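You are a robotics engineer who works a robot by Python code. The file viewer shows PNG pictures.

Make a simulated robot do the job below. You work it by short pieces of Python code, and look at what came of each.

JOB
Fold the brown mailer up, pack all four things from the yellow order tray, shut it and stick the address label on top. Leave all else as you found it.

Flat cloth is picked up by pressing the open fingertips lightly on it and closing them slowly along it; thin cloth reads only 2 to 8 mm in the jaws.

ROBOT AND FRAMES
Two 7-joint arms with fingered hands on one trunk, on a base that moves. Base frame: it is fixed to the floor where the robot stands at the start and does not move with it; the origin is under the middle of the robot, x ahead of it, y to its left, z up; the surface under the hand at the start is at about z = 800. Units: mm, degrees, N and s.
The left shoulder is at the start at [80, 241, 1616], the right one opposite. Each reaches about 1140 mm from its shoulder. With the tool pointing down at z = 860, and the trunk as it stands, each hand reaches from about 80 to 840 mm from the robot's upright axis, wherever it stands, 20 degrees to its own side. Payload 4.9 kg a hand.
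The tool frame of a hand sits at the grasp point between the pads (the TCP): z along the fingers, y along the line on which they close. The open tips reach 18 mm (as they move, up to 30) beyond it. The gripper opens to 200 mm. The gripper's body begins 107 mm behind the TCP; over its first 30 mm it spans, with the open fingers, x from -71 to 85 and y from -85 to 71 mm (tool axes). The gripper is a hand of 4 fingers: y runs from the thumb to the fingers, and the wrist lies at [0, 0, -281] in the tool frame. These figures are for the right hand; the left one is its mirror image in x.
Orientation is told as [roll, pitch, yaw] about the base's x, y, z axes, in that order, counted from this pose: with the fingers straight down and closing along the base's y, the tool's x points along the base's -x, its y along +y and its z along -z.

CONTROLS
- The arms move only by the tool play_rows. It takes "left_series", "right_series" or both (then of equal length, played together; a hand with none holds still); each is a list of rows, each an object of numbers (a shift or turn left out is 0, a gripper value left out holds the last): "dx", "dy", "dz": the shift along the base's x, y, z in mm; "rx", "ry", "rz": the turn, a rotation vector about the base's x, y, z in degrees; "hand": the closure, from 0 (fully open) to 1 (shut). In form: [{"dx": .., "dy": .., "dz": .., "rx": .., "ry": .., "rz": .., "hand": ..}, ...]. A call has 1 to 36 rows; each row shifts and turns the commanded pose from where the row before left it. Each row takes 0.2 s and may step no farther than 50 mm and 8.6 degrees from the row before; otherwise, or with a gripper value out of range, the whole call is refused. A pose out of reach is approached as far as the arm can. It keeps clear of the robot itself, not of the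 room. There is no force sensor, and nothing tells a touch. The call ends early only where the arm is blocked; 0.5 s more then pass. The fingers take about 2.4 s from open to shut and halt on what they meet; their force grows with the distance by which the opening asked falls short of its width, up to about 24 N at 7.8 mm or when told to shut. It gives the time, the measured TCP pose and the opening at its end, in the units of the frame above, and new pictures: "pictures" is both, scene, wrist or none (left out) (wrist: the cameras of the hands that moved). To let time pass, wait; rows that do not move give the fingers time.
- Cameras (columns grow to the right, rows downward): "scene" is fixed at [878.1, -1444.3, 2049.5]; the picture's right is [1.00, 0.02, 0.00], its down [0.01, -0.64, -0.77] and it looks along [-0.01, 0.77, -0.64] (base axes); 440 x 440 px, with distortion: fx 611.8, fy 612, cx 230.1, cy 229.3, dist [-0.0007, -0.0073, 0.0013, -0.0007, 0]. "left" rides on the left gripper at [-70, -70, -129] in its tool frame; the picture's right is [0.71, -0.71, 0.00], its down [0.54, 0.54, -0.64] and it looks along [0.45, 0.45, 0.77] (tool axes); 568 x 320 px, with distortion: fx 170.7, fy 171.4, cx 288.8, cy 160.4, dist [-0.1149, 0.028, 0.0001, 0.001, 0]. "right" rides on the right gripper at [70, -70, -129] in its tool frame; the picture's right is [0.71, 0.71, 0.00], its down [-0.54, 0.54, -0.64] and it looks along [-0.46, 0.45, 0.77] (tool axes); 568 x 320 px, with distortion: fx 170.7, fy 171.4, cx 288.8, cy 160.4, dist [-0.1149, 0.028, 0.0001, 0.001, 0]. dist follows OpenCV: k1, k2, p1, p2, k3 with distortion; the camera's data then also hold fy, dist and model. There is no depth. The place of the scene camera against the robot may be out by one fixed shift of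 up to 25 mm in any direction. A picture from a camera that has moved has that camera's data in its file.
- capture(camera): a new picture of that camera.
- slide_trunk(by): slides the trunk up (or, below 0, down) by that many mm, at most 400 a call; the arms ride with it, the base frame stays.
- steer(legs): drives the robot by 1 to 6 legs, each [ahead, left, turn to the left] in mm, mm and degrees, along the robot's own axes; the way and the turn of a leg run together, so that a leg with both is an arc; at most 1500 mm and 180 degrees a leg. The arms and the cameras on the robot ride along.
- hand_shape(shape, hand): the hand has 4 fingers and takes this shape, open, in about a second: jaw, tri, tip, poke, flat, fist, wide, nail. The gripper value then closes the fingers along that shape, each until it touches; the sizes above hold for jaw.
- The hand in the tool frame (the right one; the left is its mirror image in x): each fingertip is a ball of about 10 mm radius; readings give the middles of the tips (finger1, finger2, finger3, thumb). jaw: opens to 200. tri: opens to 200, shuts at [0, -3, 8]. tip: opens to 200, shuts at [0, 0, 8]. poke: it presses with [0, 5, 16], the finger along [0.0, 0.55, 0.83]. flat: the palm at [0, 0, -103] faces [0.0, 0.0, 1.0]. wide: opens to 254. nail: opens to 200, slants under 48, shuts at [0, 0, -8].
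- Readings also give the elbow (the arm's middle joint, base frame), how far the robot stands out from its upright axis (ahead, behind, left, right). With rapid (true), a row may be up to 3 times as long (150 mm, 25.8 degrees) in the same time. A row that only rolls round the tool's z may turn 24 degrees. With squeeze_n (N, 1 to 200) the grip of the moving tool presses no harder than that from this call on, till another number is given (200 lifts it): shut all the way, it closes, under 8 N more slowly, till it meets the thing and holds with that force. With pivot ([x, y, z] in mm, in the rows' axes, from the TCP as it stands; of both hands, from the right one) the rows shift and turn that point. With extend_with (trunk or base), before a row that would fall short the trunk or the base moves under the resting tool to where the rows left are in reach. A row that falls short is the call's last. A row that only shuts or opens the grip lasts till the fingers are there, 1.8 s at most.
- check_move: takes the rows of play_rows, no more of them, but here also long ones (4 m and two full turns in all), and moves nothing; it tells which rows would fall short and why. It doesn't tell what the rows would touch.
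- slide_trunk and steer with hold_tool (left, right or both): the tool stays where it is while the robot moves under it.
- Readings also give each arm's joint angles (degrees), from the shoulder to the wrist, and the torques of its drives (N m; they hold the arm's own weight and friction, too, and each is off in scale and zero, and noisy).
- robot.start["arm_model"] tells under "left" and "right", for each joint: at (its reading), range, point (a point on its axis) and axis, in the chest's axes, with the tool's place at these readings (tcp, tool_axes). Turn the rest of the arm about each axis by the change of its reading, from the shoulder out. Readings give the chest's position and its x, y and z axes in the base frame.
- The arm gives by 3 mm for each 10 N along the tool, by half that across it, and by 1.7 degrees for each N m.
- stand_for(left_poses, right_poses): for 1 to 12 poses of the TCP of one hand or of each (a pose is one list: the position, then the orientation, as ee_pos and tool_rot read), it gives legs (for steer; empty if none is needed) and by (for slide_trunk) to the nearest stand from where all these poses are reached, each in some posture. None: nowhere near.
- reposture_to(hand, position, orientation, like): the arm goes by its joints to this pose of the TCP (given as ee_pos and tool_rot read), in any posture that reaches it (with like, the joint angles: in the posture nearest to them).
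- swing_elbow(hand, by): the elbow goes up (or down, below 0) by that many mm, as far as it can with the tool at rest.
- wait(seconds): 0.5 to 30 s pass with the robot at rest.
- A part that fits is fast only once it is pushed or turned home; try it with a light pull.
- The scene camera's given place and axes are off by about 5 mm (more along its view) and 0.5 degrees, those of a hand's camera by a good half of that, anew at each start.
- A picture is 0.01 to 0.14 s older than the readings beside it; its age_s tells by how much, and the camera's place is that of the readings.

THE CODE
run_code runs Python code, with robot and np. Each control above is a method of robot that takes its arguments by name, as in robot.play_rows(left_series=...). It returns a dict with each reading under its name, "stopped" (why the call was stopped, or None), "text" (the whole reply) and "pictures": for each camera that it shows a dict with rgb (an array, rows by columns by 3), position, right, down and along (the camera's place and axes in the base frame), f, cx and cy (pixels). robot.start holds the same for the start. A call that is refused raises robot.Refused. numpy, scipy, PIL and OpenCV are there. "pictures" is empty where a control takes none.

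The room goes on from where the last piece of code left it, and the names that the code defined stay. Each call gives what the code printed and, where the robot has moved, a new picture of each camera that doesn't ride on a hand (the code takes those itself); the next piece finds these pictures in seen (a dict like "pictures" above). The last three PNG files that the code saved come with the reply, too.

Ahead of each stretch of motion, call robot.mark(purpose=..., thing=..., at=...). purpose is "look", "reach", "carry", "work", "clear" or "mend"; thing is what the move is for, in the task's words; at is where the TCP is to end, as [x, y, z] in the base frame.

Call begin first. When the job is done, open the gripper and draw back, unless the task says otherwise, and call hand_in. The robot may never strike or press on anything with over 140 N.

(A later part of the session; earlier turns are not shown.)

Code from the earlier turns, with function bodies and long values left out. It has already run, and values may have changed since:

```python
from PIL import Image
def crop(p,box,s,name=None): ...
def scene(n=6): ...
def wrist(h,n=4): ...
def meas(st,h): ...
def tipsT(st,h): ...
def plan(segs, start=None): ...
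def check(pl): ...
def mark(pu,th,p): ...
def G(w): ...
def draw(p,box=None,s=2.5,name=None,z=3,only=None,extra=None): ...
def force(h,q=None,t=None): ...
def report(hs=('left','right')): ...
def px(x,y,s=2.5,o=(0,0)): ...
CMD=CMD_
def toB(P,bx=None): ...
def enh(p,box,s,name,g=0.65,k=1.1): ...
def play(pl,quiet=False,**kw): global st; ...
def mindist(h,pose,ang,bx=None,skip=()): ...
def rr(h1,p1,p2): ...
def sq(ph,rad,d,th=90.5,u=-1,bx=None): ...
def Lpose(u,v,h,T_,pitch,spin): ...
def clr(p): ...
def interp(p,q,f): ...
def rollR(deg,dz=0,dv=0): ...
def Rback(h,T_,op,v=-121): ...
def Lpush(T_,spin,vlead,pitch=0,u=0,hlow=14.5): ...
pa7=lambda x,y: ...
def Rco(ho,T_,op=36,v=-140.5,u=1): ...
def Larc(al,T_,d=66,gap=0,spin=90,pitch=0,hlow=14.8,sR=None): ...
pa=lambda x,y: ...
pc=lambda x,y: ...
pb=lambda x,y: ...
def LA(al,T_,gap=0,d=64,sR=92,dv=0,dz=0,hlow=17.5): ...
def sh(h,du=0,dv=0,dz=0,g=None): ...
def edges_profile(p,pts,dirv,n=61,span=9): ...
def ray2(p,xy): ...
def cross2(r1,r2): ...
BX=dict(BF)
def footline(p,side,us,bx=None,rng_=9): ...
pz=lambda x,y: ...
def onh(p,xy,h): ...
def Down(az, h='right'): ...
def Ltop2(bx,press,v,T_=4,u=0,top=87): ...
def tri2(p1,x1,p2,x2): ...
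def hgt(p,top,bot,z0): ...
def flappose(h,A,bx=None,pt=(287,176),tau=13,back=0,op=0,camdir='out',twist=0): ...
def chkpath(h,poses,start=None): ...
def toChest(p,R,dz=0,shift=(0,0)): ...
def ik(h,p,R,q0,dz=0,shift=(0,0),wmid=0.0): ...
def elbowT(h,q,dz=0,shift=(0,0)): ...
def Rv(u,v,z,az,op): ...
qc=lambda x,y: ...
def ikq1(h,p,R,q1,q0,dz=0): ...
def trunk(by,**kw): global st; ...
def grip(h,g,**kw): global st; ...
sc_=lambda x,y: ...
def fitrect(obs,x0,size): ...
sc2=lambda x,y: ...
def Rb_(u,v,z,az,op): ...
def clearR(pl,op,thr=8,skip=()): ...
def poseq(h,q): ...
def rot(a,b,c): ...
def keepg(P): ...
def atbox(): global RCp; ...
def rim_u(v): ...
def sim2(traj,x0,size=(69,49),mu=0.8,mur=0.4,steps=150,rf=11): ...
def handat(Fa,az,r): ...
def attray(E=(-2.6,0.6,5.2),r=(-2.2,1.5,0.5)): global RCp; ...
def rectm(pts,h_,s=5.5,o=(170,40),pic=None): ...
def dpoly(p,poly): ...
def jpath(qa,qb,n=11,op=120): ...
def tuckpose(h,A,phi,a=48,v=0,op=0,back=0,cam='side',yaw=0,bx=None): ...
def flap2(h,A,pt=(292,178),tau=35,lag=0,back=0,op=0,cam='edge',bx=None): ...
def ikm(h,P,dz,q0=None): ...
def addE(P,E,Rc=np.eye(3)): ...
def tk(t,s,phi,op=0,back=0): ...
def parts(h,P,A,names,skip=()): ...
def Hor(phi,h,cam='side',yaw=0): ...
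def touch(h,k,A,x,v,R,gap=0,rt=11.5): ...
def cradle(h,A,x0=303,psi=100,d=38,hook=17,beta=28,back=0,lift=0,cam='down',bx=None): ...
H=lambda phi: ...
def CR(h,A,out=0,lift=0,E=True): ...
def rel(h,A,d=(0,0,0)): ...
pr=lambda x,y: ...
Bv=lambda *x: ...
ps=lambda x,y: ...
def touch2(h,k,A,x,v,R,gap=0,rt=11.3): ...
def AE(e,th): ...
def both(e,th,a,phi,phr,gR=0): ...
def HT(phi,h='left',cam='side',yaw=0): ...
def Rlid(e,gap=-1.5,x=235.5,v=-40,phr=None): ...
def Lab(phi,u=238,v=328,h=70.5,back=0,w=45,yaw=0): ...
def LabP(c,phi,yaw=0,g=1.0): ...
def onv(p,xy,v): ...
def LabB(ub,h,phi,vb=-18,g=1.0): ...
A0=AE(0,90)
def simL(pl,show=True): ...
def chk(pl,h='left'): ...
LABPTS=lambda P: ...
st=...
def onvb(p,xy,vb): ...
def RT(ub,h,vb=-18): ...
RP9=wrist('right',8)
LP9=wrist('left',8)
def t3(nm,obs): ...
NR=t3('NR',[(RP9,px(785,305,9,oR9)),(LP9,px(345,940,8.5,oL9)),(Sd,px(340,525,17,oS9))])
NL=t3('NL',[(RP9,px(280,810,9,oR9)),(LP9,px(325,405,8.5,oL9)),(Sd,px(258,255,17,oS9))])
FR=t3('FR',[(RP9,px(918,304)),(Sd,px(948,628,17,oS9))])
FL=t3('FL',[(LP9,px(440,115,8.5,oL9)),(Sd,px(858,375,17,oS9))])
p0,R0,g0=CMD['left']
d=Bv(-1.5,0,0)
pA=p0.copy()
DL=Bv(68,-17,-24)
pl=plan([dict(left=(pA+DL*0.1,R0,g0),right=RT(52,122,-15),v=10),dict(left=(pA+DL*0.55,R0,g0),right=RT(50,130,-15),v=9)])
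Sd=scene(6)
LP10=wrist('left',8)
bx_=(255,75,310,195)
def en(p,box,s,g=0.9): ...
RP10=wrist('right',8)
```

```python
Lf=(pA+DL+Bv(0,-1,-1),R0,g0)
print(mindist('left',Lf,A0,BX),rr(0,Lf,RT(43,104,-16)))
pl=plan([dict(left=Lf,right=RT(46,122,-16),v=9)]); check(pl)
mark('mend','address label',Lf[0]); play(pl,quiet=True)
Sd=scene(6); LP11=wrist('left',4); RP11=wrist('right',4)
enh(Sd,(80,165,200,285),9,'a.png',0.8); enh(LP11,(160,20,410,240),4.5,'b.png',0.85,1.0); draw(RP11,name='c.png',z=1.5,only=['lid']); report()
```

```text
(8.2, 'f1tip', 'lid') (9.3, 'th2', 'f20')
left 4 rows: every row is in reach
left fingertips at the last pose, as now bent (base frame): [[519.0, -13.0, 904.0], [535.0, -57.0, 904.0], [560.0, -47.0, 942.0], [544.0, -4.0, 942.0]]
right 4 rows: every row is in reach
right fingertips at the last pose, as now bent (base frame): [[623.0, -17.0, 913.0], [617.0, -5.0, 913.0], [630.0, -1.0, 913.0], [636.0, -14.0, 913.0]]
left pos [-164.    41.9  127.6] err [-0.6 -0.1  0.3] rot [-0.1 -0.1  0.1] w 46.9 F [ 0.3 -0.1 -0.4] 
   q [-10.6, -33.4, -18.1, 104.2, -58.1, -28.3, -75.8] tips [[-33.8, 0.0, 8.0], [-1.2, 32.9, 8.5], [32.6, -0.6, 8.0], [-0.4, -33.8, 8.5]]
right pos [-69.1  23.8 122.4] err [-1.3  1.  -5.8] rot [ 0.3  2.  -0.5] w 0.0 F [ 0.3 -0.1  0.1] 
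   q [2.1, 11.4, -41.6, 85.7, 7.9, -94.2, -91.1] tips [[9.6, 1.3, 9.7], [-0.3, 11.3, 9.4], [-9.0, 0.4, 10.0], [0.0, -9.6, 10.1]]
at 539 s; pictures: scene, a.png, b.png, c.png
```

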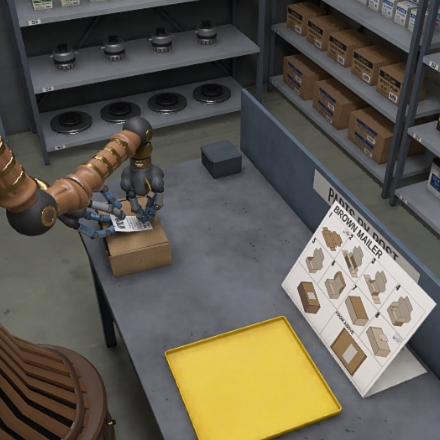

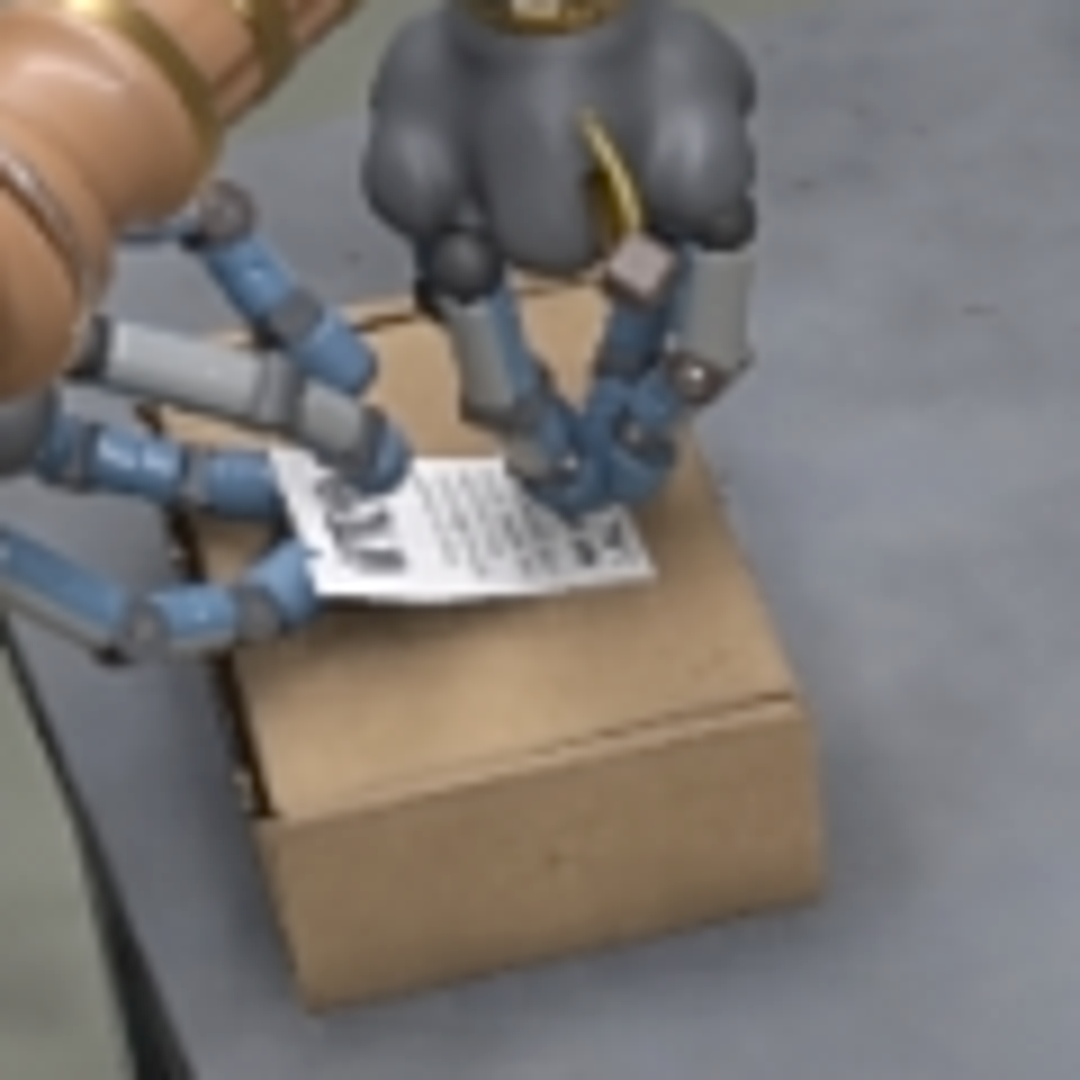

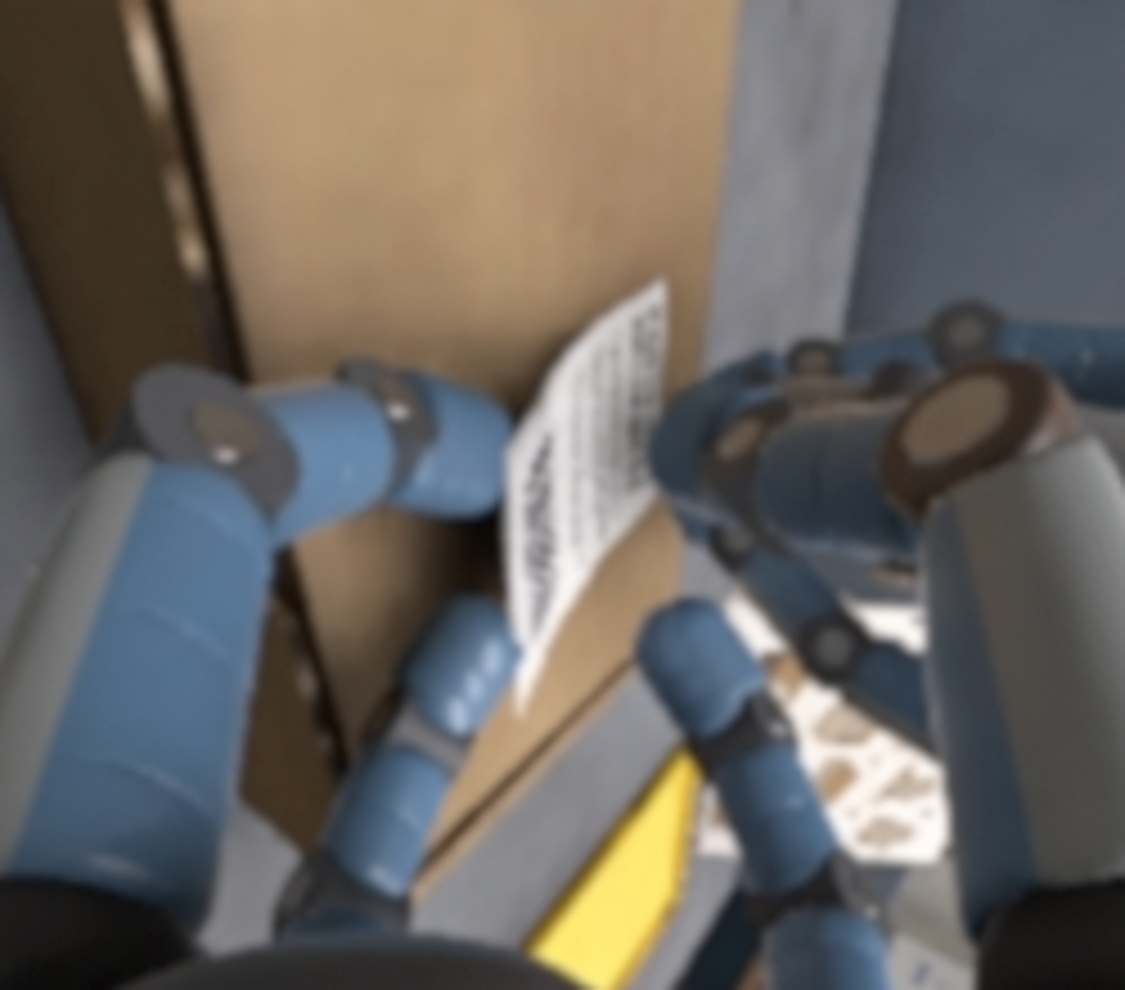

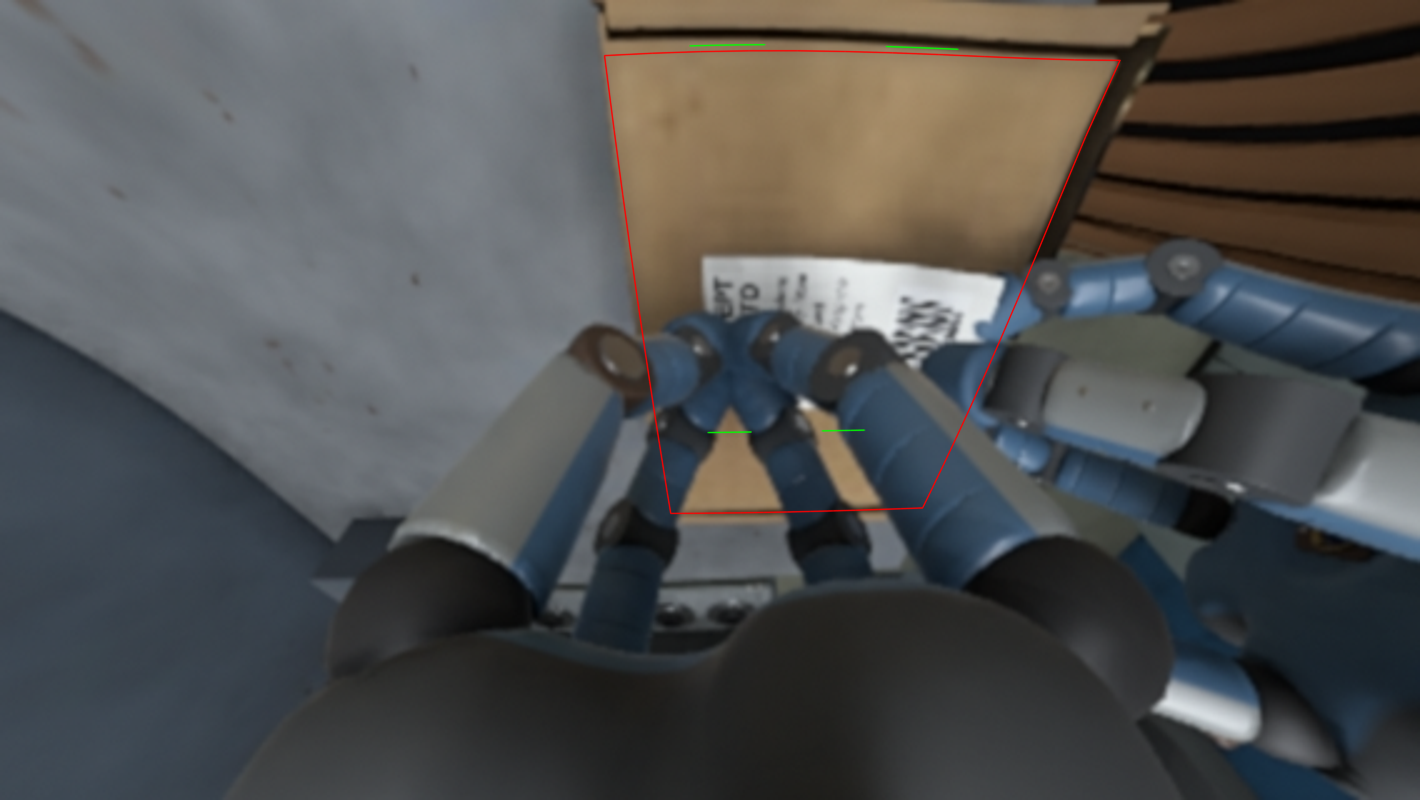

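```python
print('far right',toB(onh(RP11,px(702,256),86.5)),'far left',toB(onh(LP11,px(665,278,4.5,(160,20)),86.5)))
pl=plan([dict(right=RT(42,108,-16),v=8),dict(right=RT(41,96,-16),v=4),dict(n=2)])
mark('mend','address label',RT(41,105,-16)[0]); play(pl)
if force('right')[2]<-14:
    pB=CMD['left'][0].copy()
    pl=plan([dict(left=(pB+Bv(-9,0,0),R0,g0),v=3)]); mark('mend','address label',pB+Bv(-9,0,0)); play(pl)
Sd=scene(6); LP12=wrist('left',4); RP12=wrist('right',4)
enh(Sd,(80,165,200,285),9,'a.png',0.8); enh(LP12,(160,20,410,240),4.5,'b.png',0.85,1.0); draw(RP12,name='c.png',z=1.5,only=['lid'])
```

```text
far right [ 57.1 -52.1  86.5] far left [49.1 29.4 86.5]
left pos [-164.4   41.2  127.2] err [-1.  -0.8 -0.1] rot [-0.1 -0.2  0.1] w 46.9 F [ 0.5  0.1 -0.6] 
   q [-10.6, -33.3, -18.1, 104.0, -58.1, -28.2, -75.7] tips [[-33.8, 0.0, 8.0], [-0.4, 33.2, 7.4], [32.6, -0.6, 8.0], [-0.4, -33.8, 8.5]]
right pos [-72.2  24.8 106.5] err [0.5 1.7 4.3] rot [ 0.3  1.3 -0.6] w 0.0 F [  1.7   1.4 -23.9] 
   q [1.9, 11.0, -41.7, 83.7, 7.3, -91.6, -91.0] tips [[9.6, 1.3, 9.7], [-0.3, 11.3, 9.4], [-8.6, 1.0, 9.1], [0.0, -9.6, 10.1]]
left pos [-173.3   43.   128.9] err [-0.9  0.3  1.6] rot [-0.1 -0.2  0.1] w 46.9 F [ 1.2 -0.1 -0.8] 
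   q [-10.5, -34.4, -18.3, 104.6, -59.1, -28.0, -75.1] tips [[-33.8, 0.0, 8.0], [-0.4, 33.2, 7.4], [32.6, -0.6, 8.0], [-0.4, -33.8, 8.5]]
right pos [-72.2  24.8 106.5] err [0.5 1.7 4.3] rot [ 0.3  1.3 -0.6] w 0.0 F [  2.5   2.2 -24.9] 
   q [1.9, 11.0, -41.7, 83.7, 7.3, -91.6, -91.0] tips [[9.6, 1.3, 9.7], [-0.3, 11.3, 9.4], [-8.6, 1.0, 9.1], [0.0, -9.6, 10.1]]
at 542 s; pictures: scene, a.png, b.png, c.png
```

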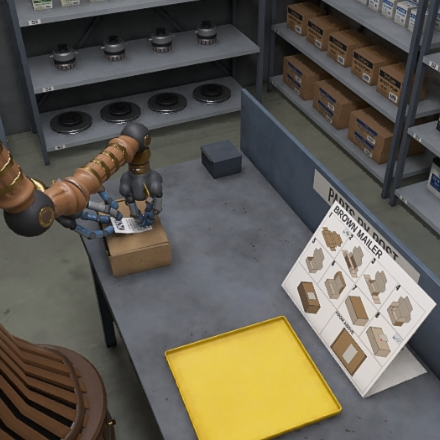

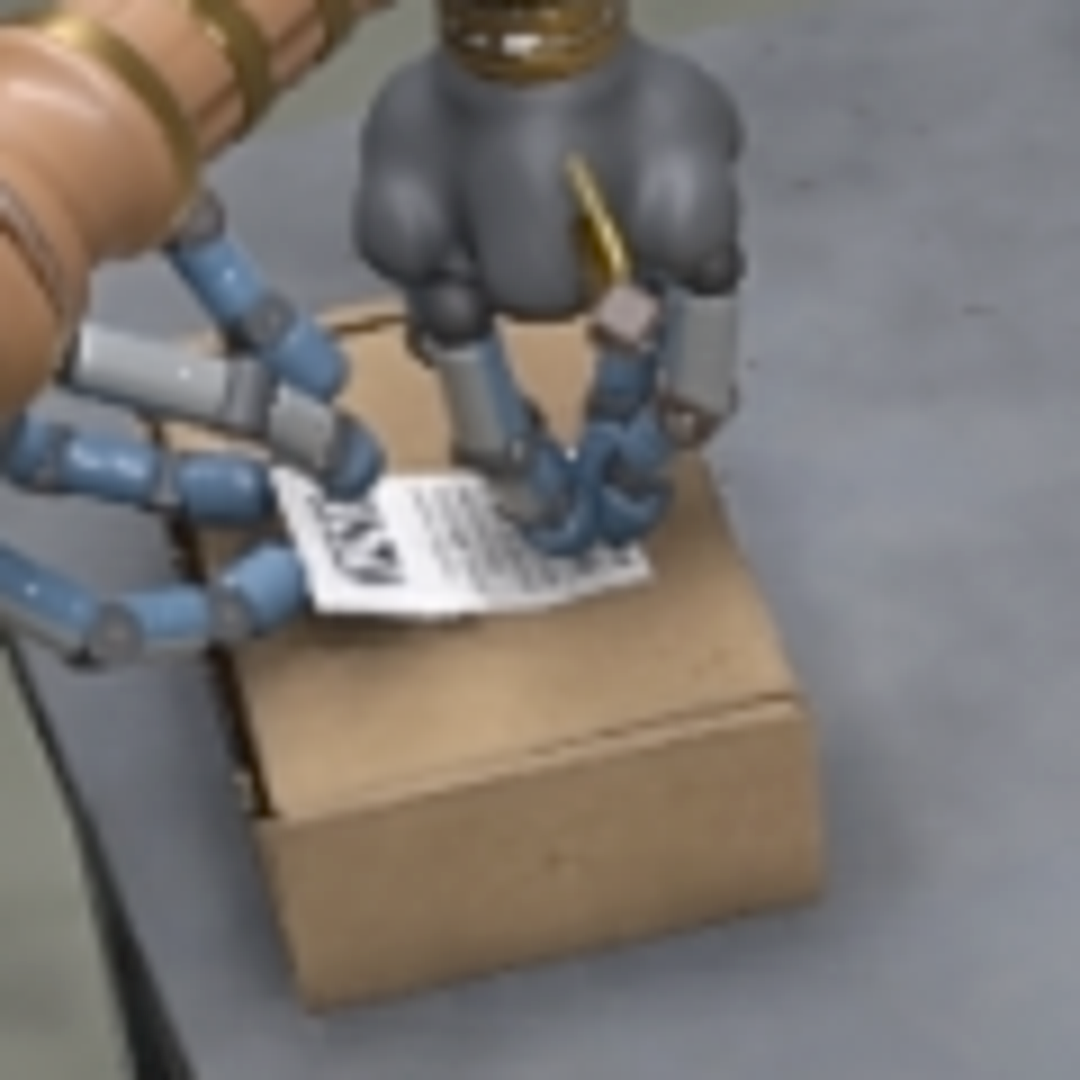

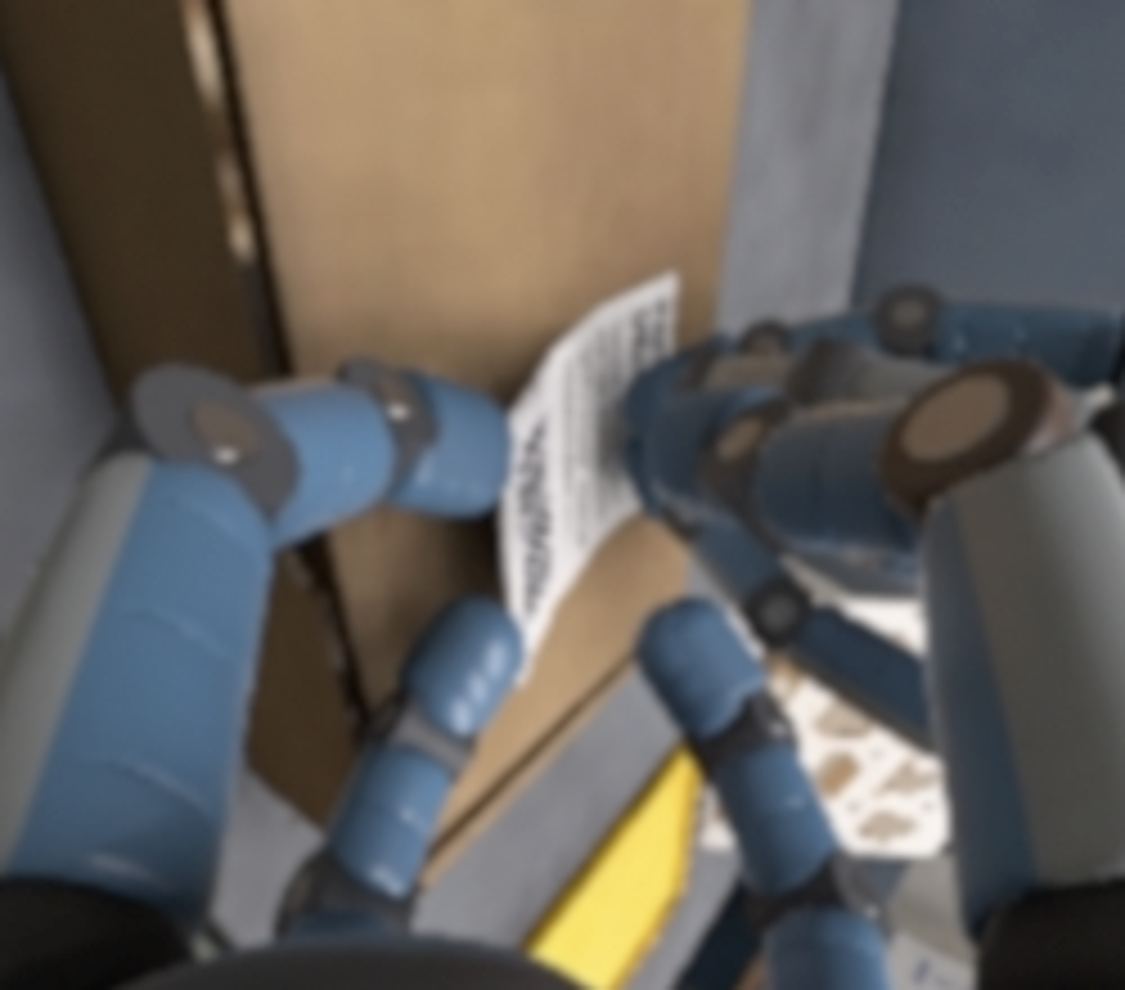

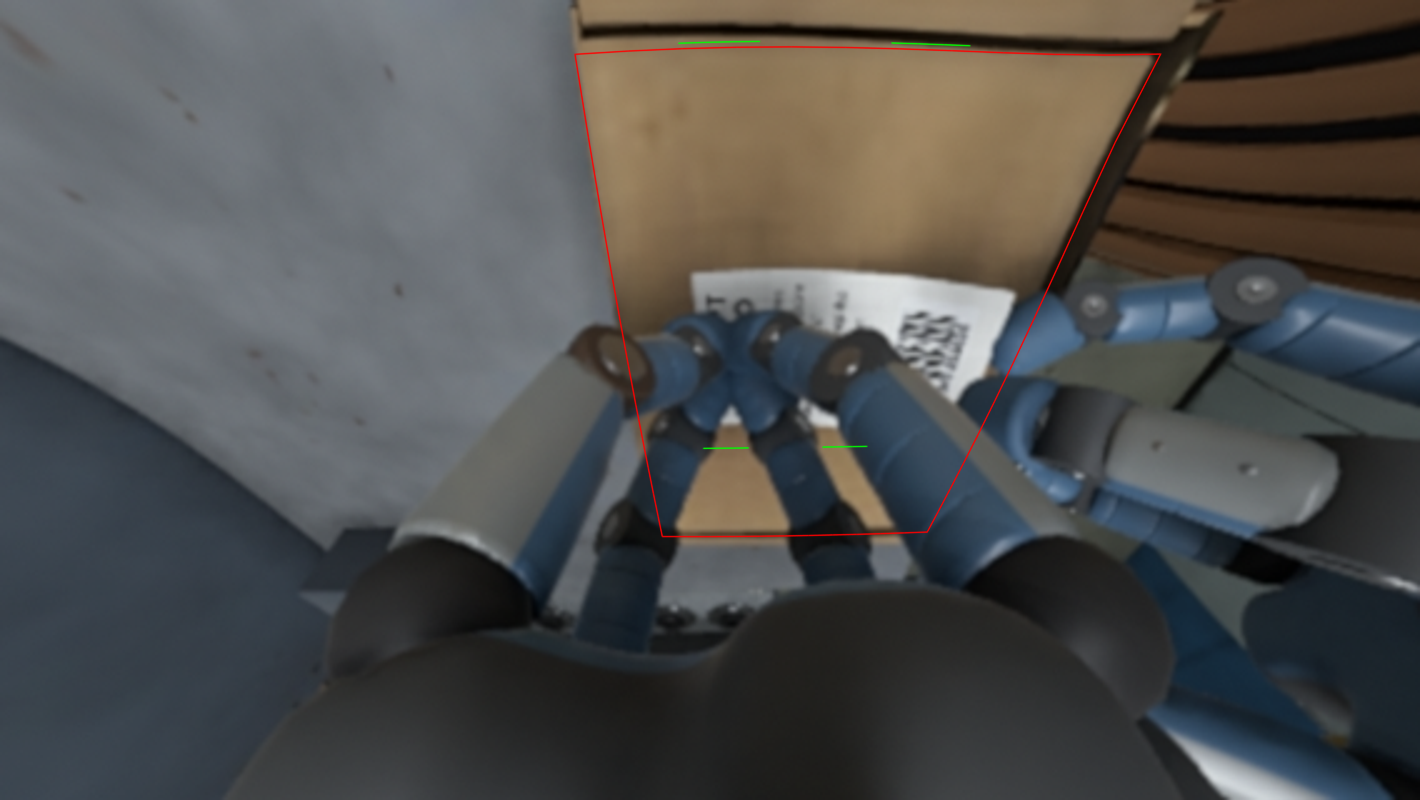

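```python
pl=plan([dict(left=(pB+Bv(-17,0,0),R0,g0),v=4),dict(left=(pB+Bv(-30,0,2),R0,g0),v=7)]); mark('clear','address label',pB+Bv(-30,0,2)); play(pl)
Sd=scene(6); LP13=wrist('left',4); RP13=wrist('right',4)
enh(Sd,(80,165,200,285),9,'a.png',0.8); enh(LP13,(160,20,410,240),4.5,'b.png',0.85,1.0); draw(RP13,name='c.png',z=1.5,only=['lid'])
```

```text
left pos [-194.1   42.9  130.5] err [-0.8 -1.3  1.2] rot [-0.1 -0.2  0.1] w 46.9 F [ 2.7 -0.5 -1.9] 
   q [-9.2, -37.0, -19.0, 105.5, -62.1, -26.7, -73.2] tips [[-33.8, 0.0, 8.0], [-0.4, 33.2, 7.4], [32.6, -0.6, 8.0], [-0.4, -33.8, 8.5]]
right pos [-72.2  24.8 106.5] err [0.5 1.7 4.3] rot [ 0.3  1.3 -0.6] w 0.0 F [  2.    1.8 -22.6] 
   q [1.9, 11.0, -41.7, 83.6, 7.3, -91.5, -91.0] tips [[9.6, 1.3, 9.7], [-0.3, 11.3, 9.4], [-8.6, 1.0, 9.1], [0.0, -9.6, 10.1]]
at 543 s; pictures: scene, a.png, b.png, c.png
```

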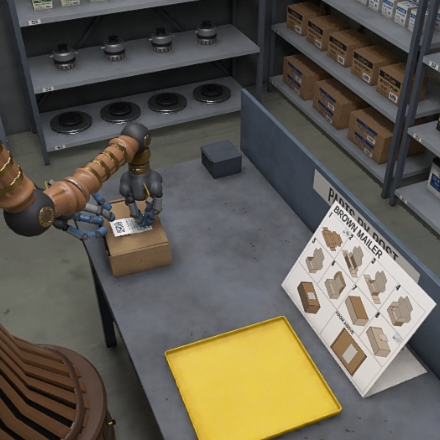

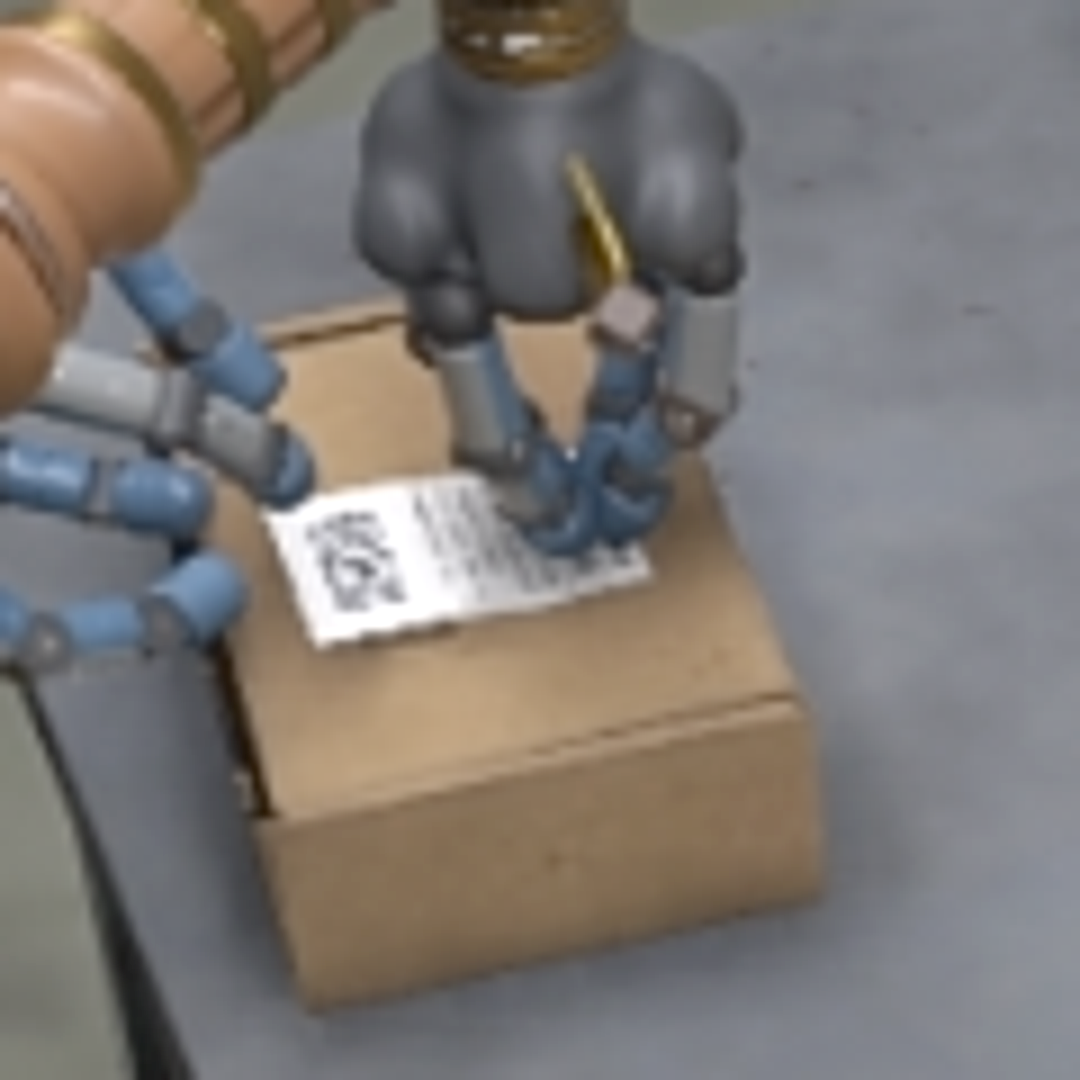

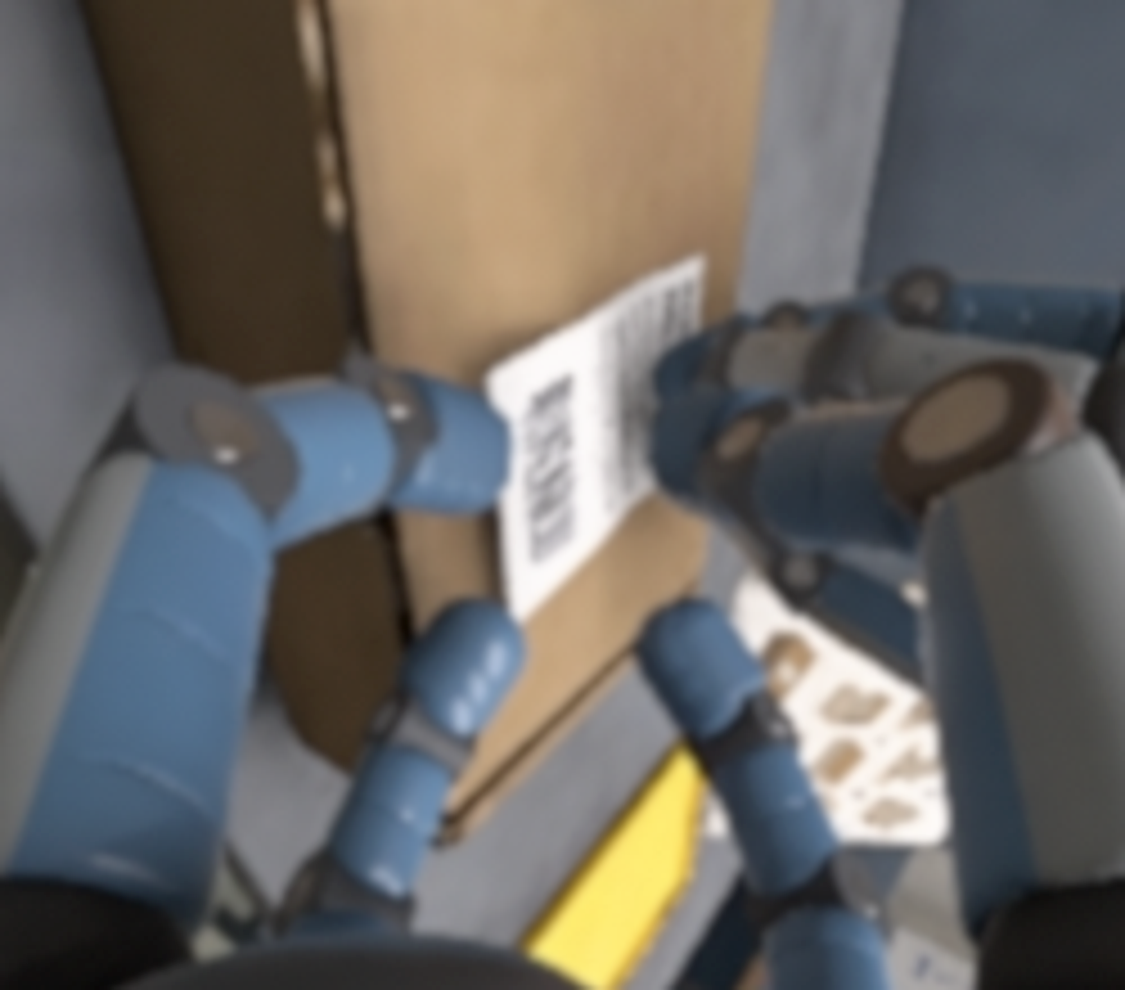

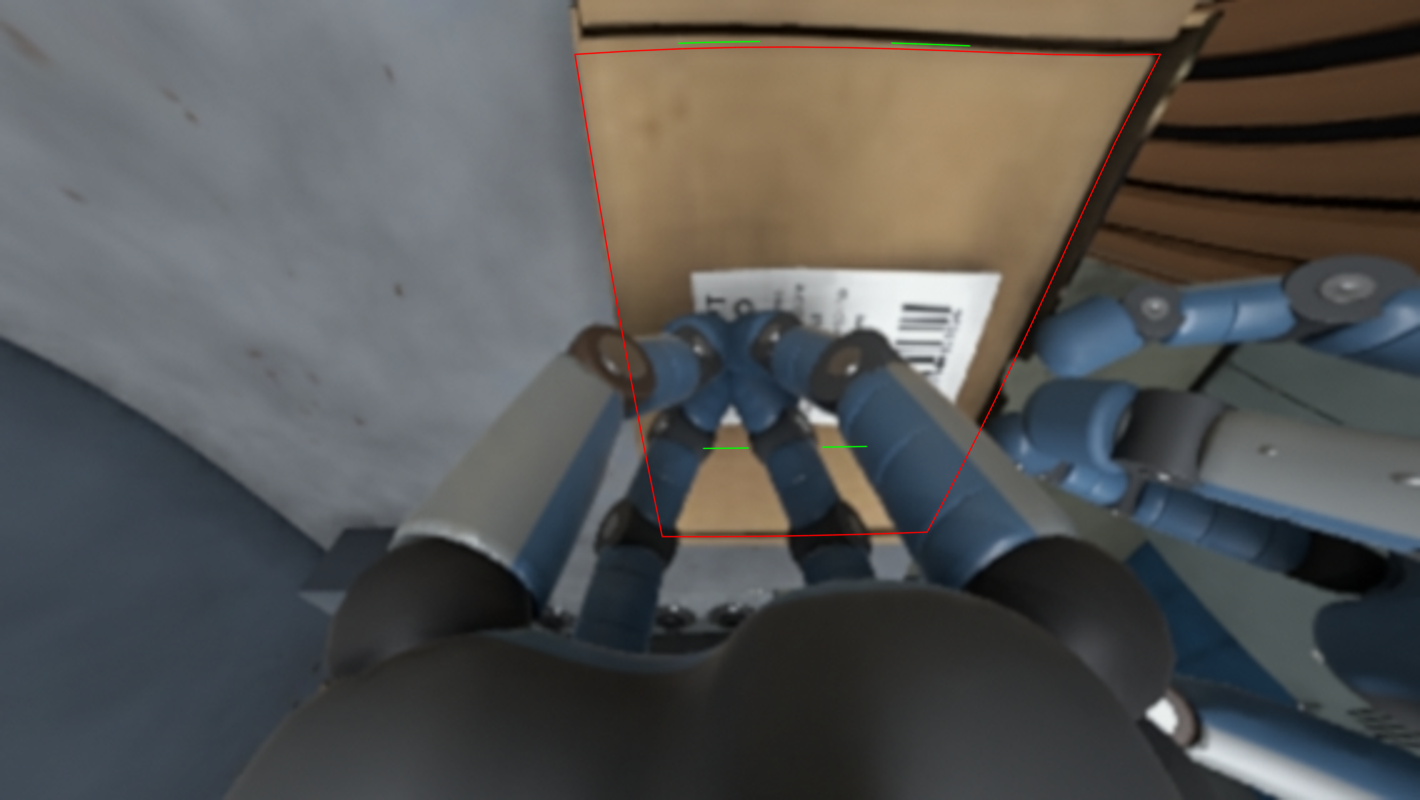

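```python
print([toB(onh(RP13,px(*c),86.5)).round(1) for c in [(690,272),(1002,273)]],[toB(onh(LP13,px(*c,4.5,(160,20)),86.5)).round(1) for c in [(705,255),(485,375),(520,622)]])
Lr1=(pB+Bv(-72,12,28),R0,G(55)); Lr2=(np.array([-255,130,195.]),R0,G(80))
def pat(u0,u1,v=-13,hp=99): return [dict(right=RT(u0,118,v),v=12),dict(right=RT(u1,117,v),v=15),dict(right=RT(u1,108,v),v=10),dict(right=RT(u1,hp,v),v=5),dict(n=1)]
segs=pat(41,14); segs[0]['left']=Lr1; segs[0]['v']=20; segs[1]['left']=Lr2; segs[1]['v']=28
pl=plan(segs); check(pl)
print([rr(0,P,Q)[0] for P,Q in zip(pl['left'],pl['right'])],[mindist('left',P,A0,BX)[0] for P in pl['left']])
mark('work','address label',RT(14,105,-13)[0]); play(pl)
Sd=scene(6); LP14=wrist('left',4); RP14=wrist('right',4)
enh(Sd,(80,165,200,285),9,'a.png',0.9); enh(LP14,(160,20,410,240),4.5,'b.png',0.9,1.0); draw(RP14,name='c.png',z=1.5,only=['lid'])
```

```text
[array([ 56.4, -52.9,  86.5]), array([-58.7, -53.1,  86.5])] [array([51.3, 27.9, 86.5]), array([-57.5,  22.5,  86.5]), array([-50.5, -55.5,  86.5])]
left 10 rows: every row is in reach
left fingertips at the last pose, as now bent (base frame): [[399.0, 29.0, 972.0], [416.0, -15.0, 972.0], [440.0, -5.0, 1009.0], [424.0, 39.0, 1010.0]]
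right 10 rows: every row is in reach
right fingertips at the last pose, as now bent (base frame): [[592.0, -25.0, 890.0], [587.0, -13.0, 890.0], [600.0, -9.0, 891.0], [606.0, -22.0, 890.0]]
[46.8, 59.9, 73.4, 76.1, 71.5, 71.4, 69.6, 68.5, 67.6, 67.6] [21.1, 34.6, 49.6, 64.5, 79.4, 94.3, 94.3, 94.3, 94.3, 94.3]
left pos [-255.9  129.8  196.1] err [-0.9 -0.2  1.1] rot [-0.1 -0.2  0.1] w 80.4 F [ 1.7 -0.2 -1. ] 
   q [-17.9, -51.0, -9.0, 120.9, -55.2, -24.9, -76.8] tips [[-50.3, -0.6, 8.3], [0.5, 49.5, 7.9], [50.3, 0.1, 8.2], [0.0, -49.9, 8.0]]
right pos [-99.   29.2 105.1] err [ 0.4  1.2 -0.1] rot [ 0.2  1.6 -0.5] w 0.0 F [  1.3   1.  -14.9] 
   q [2.0, 7.9, -42.0, 86.9, 5.4, -92.5, -90.6] tips [[9.6, 1.3, 9.7], [-0.3, 11.3, 9.4], [-8.6, 1.0, 9.1], [0.0, -9.6, 10.1]]
at 545 s; pictures: scene, a.png, b.png, c.png
```

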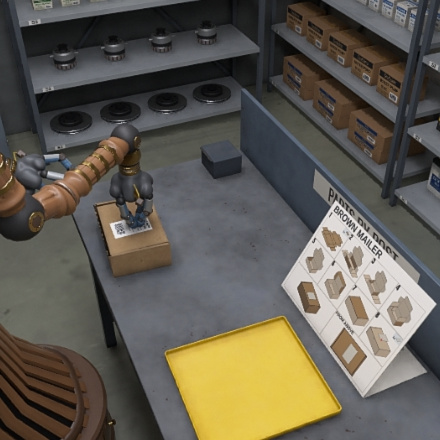

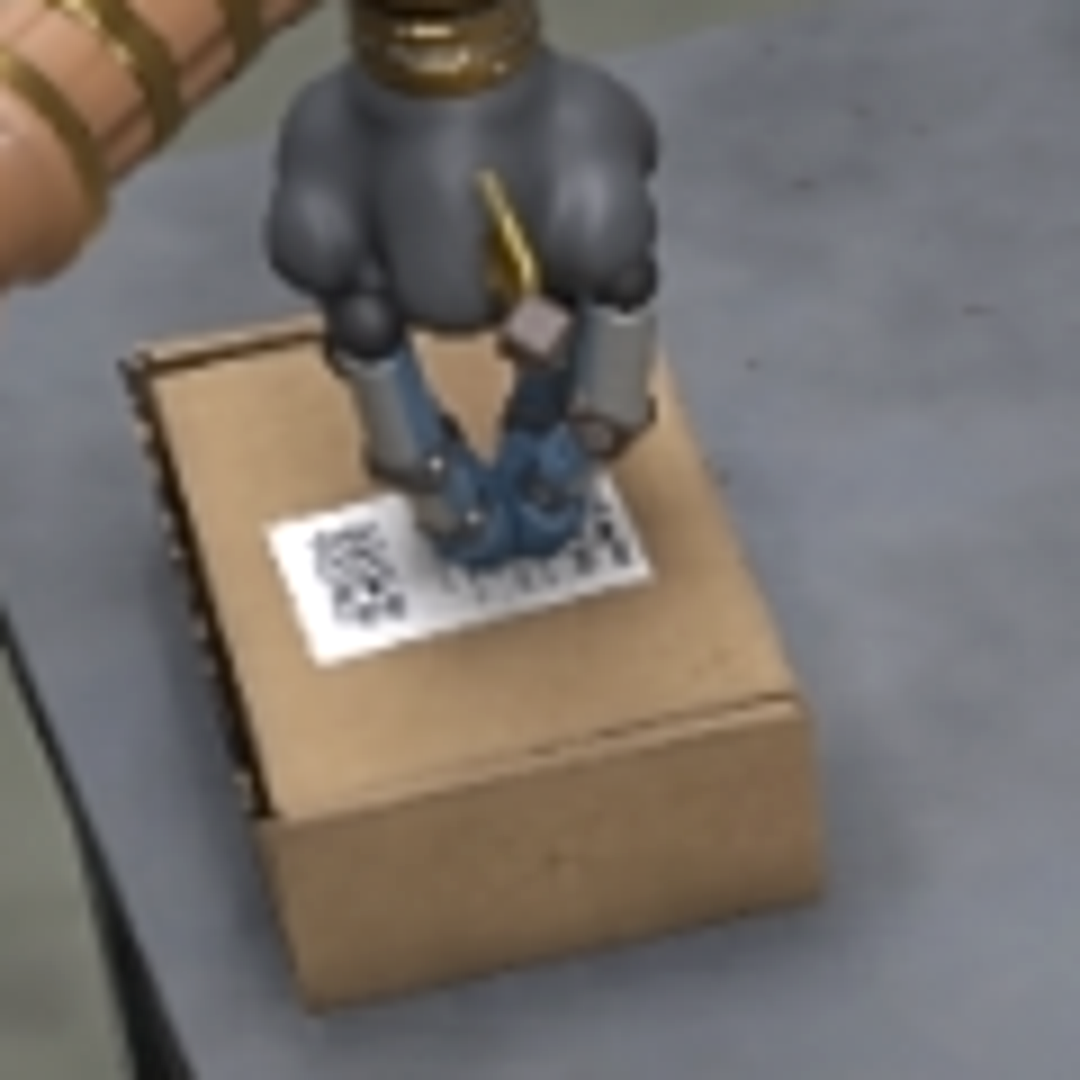

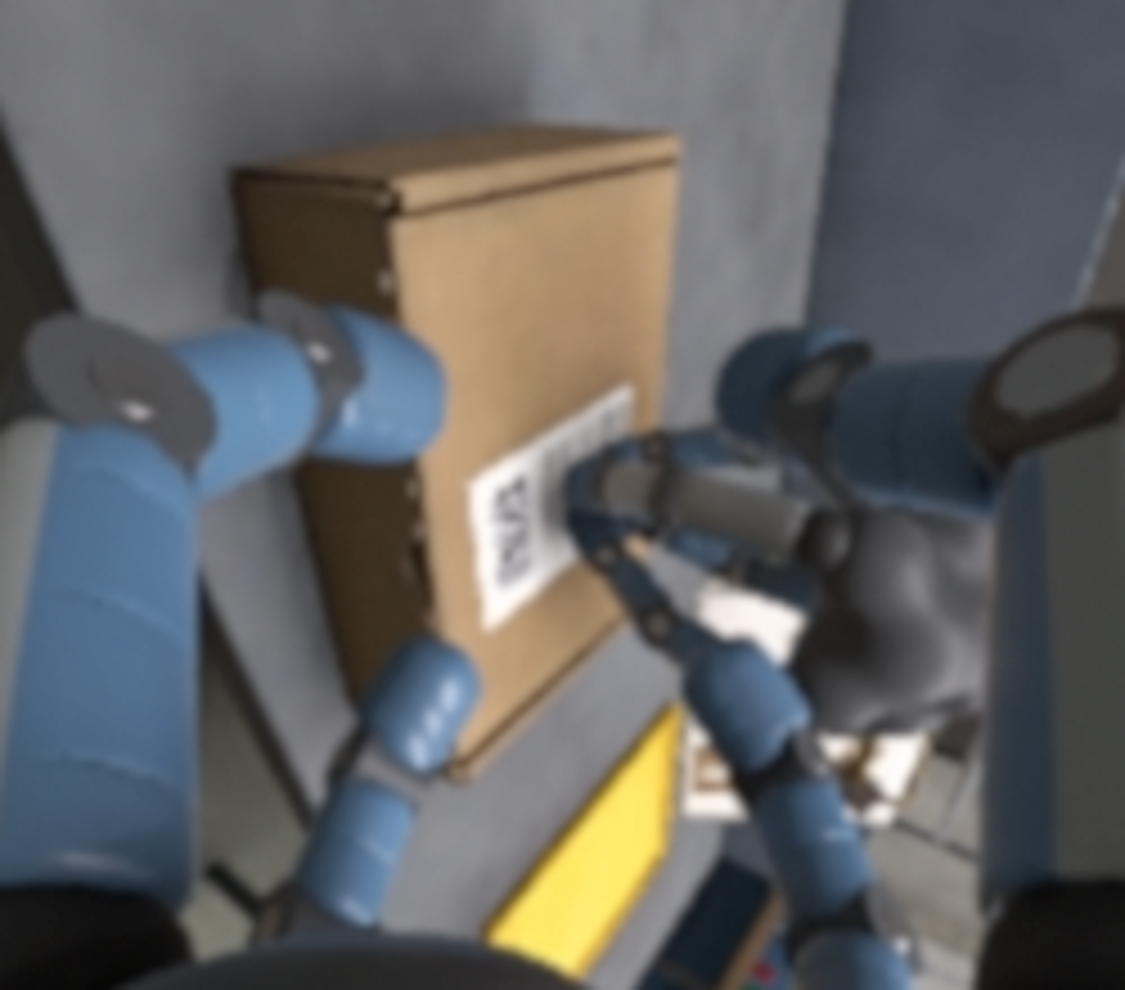

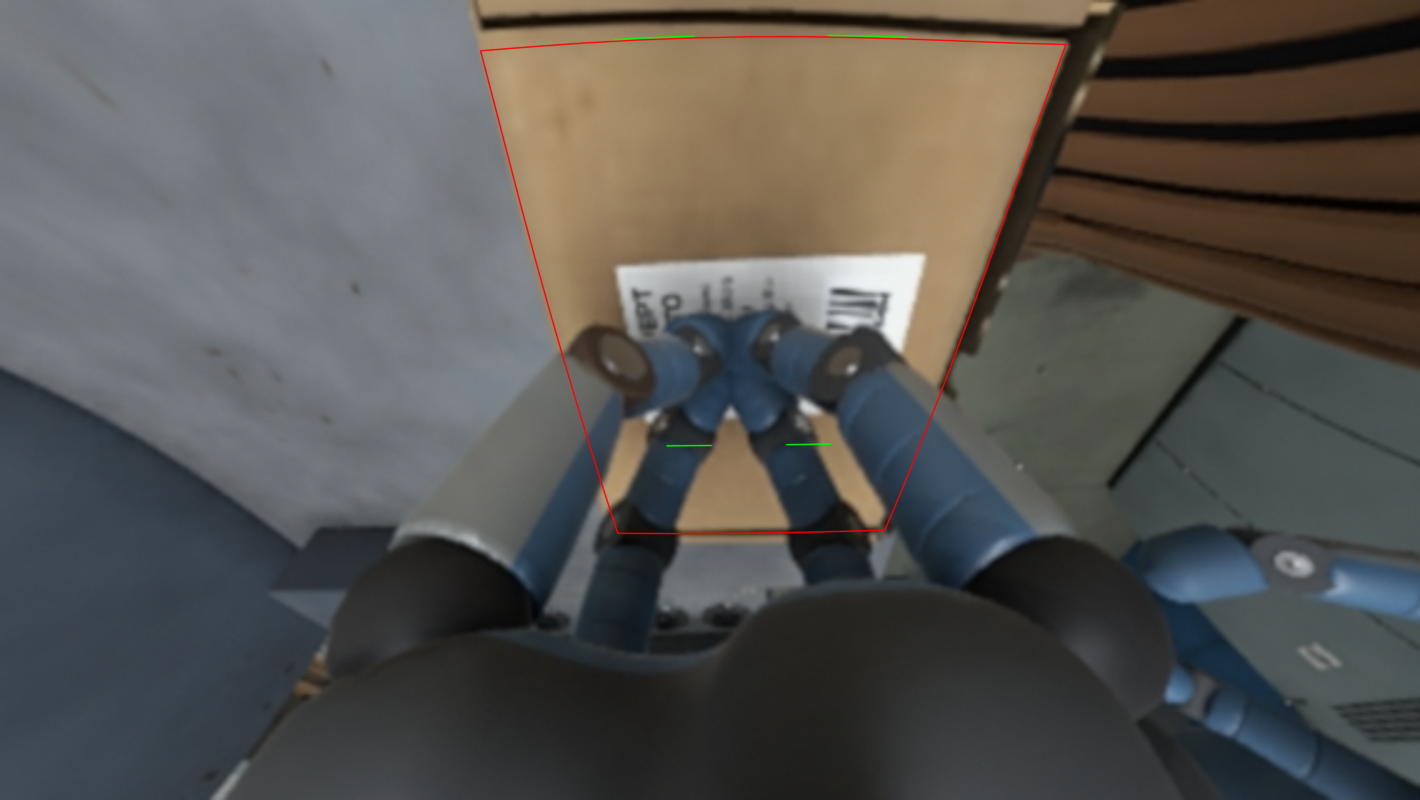

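```python
for u0,u1 in ((14,-14),(-14,-43)):
    pl=plan(pat(u0,u1,v=-14,hp=97.5)); print(chk(pl,'right'),min(rr(0,CMD['left'],Q)[0] for Q in pl['right']))
    mark('work','address label',RT(u1,105,-14)[0]); play(pl,quiet=True); report(('right',))
Sd=scene(6); LP15=wrist('left',4); RP15=wrist('right',4)
enh(Sd,(80,165,200,285),9,'a.png',0.9); enh(LP15,(160,20,410,240),4.5,'b.png',0.9,1.0); draw(RP15,name='c.png',z=1.5,only=['lid'])
```

```text
every row is in reach 41.3
right pos [-128.7   30.3  104.5] err [-1.2  1.3  0.8] rot [ 0.3  1.5 -0.5] w 0.0 F [  1.2   1.1 -16.9] 
   q [2.3, 4.2, -41.9, 90.2, 3.0, -93.0, -90.8] tips [[9.6, 1.3, 9.7], [-0.3, 11.3, 9.4], [-8.6, 1.0, 9.1], [0.0, -9.6, 10.1]]
every row is in reach 16.0
right pos [-158.5   31.9  103.6] err [-2.1  0.7 -0.1] rot [ 0.3  1.7 -0.5] w 0.0 F [  2.3   2.4 -13.1] 
   q [2.1, 0.6, -41.7, 93.2, 0.6, -93.5, -90.9] tips [[9.6, 1.3, 9.7], [-0.3, 11.3, 9.4], [-8.6, 1.0, 9.1], [0.0, -9.6, 10.1]]
at 549 s; pictures: scene, a.png, b.png, c.png
```

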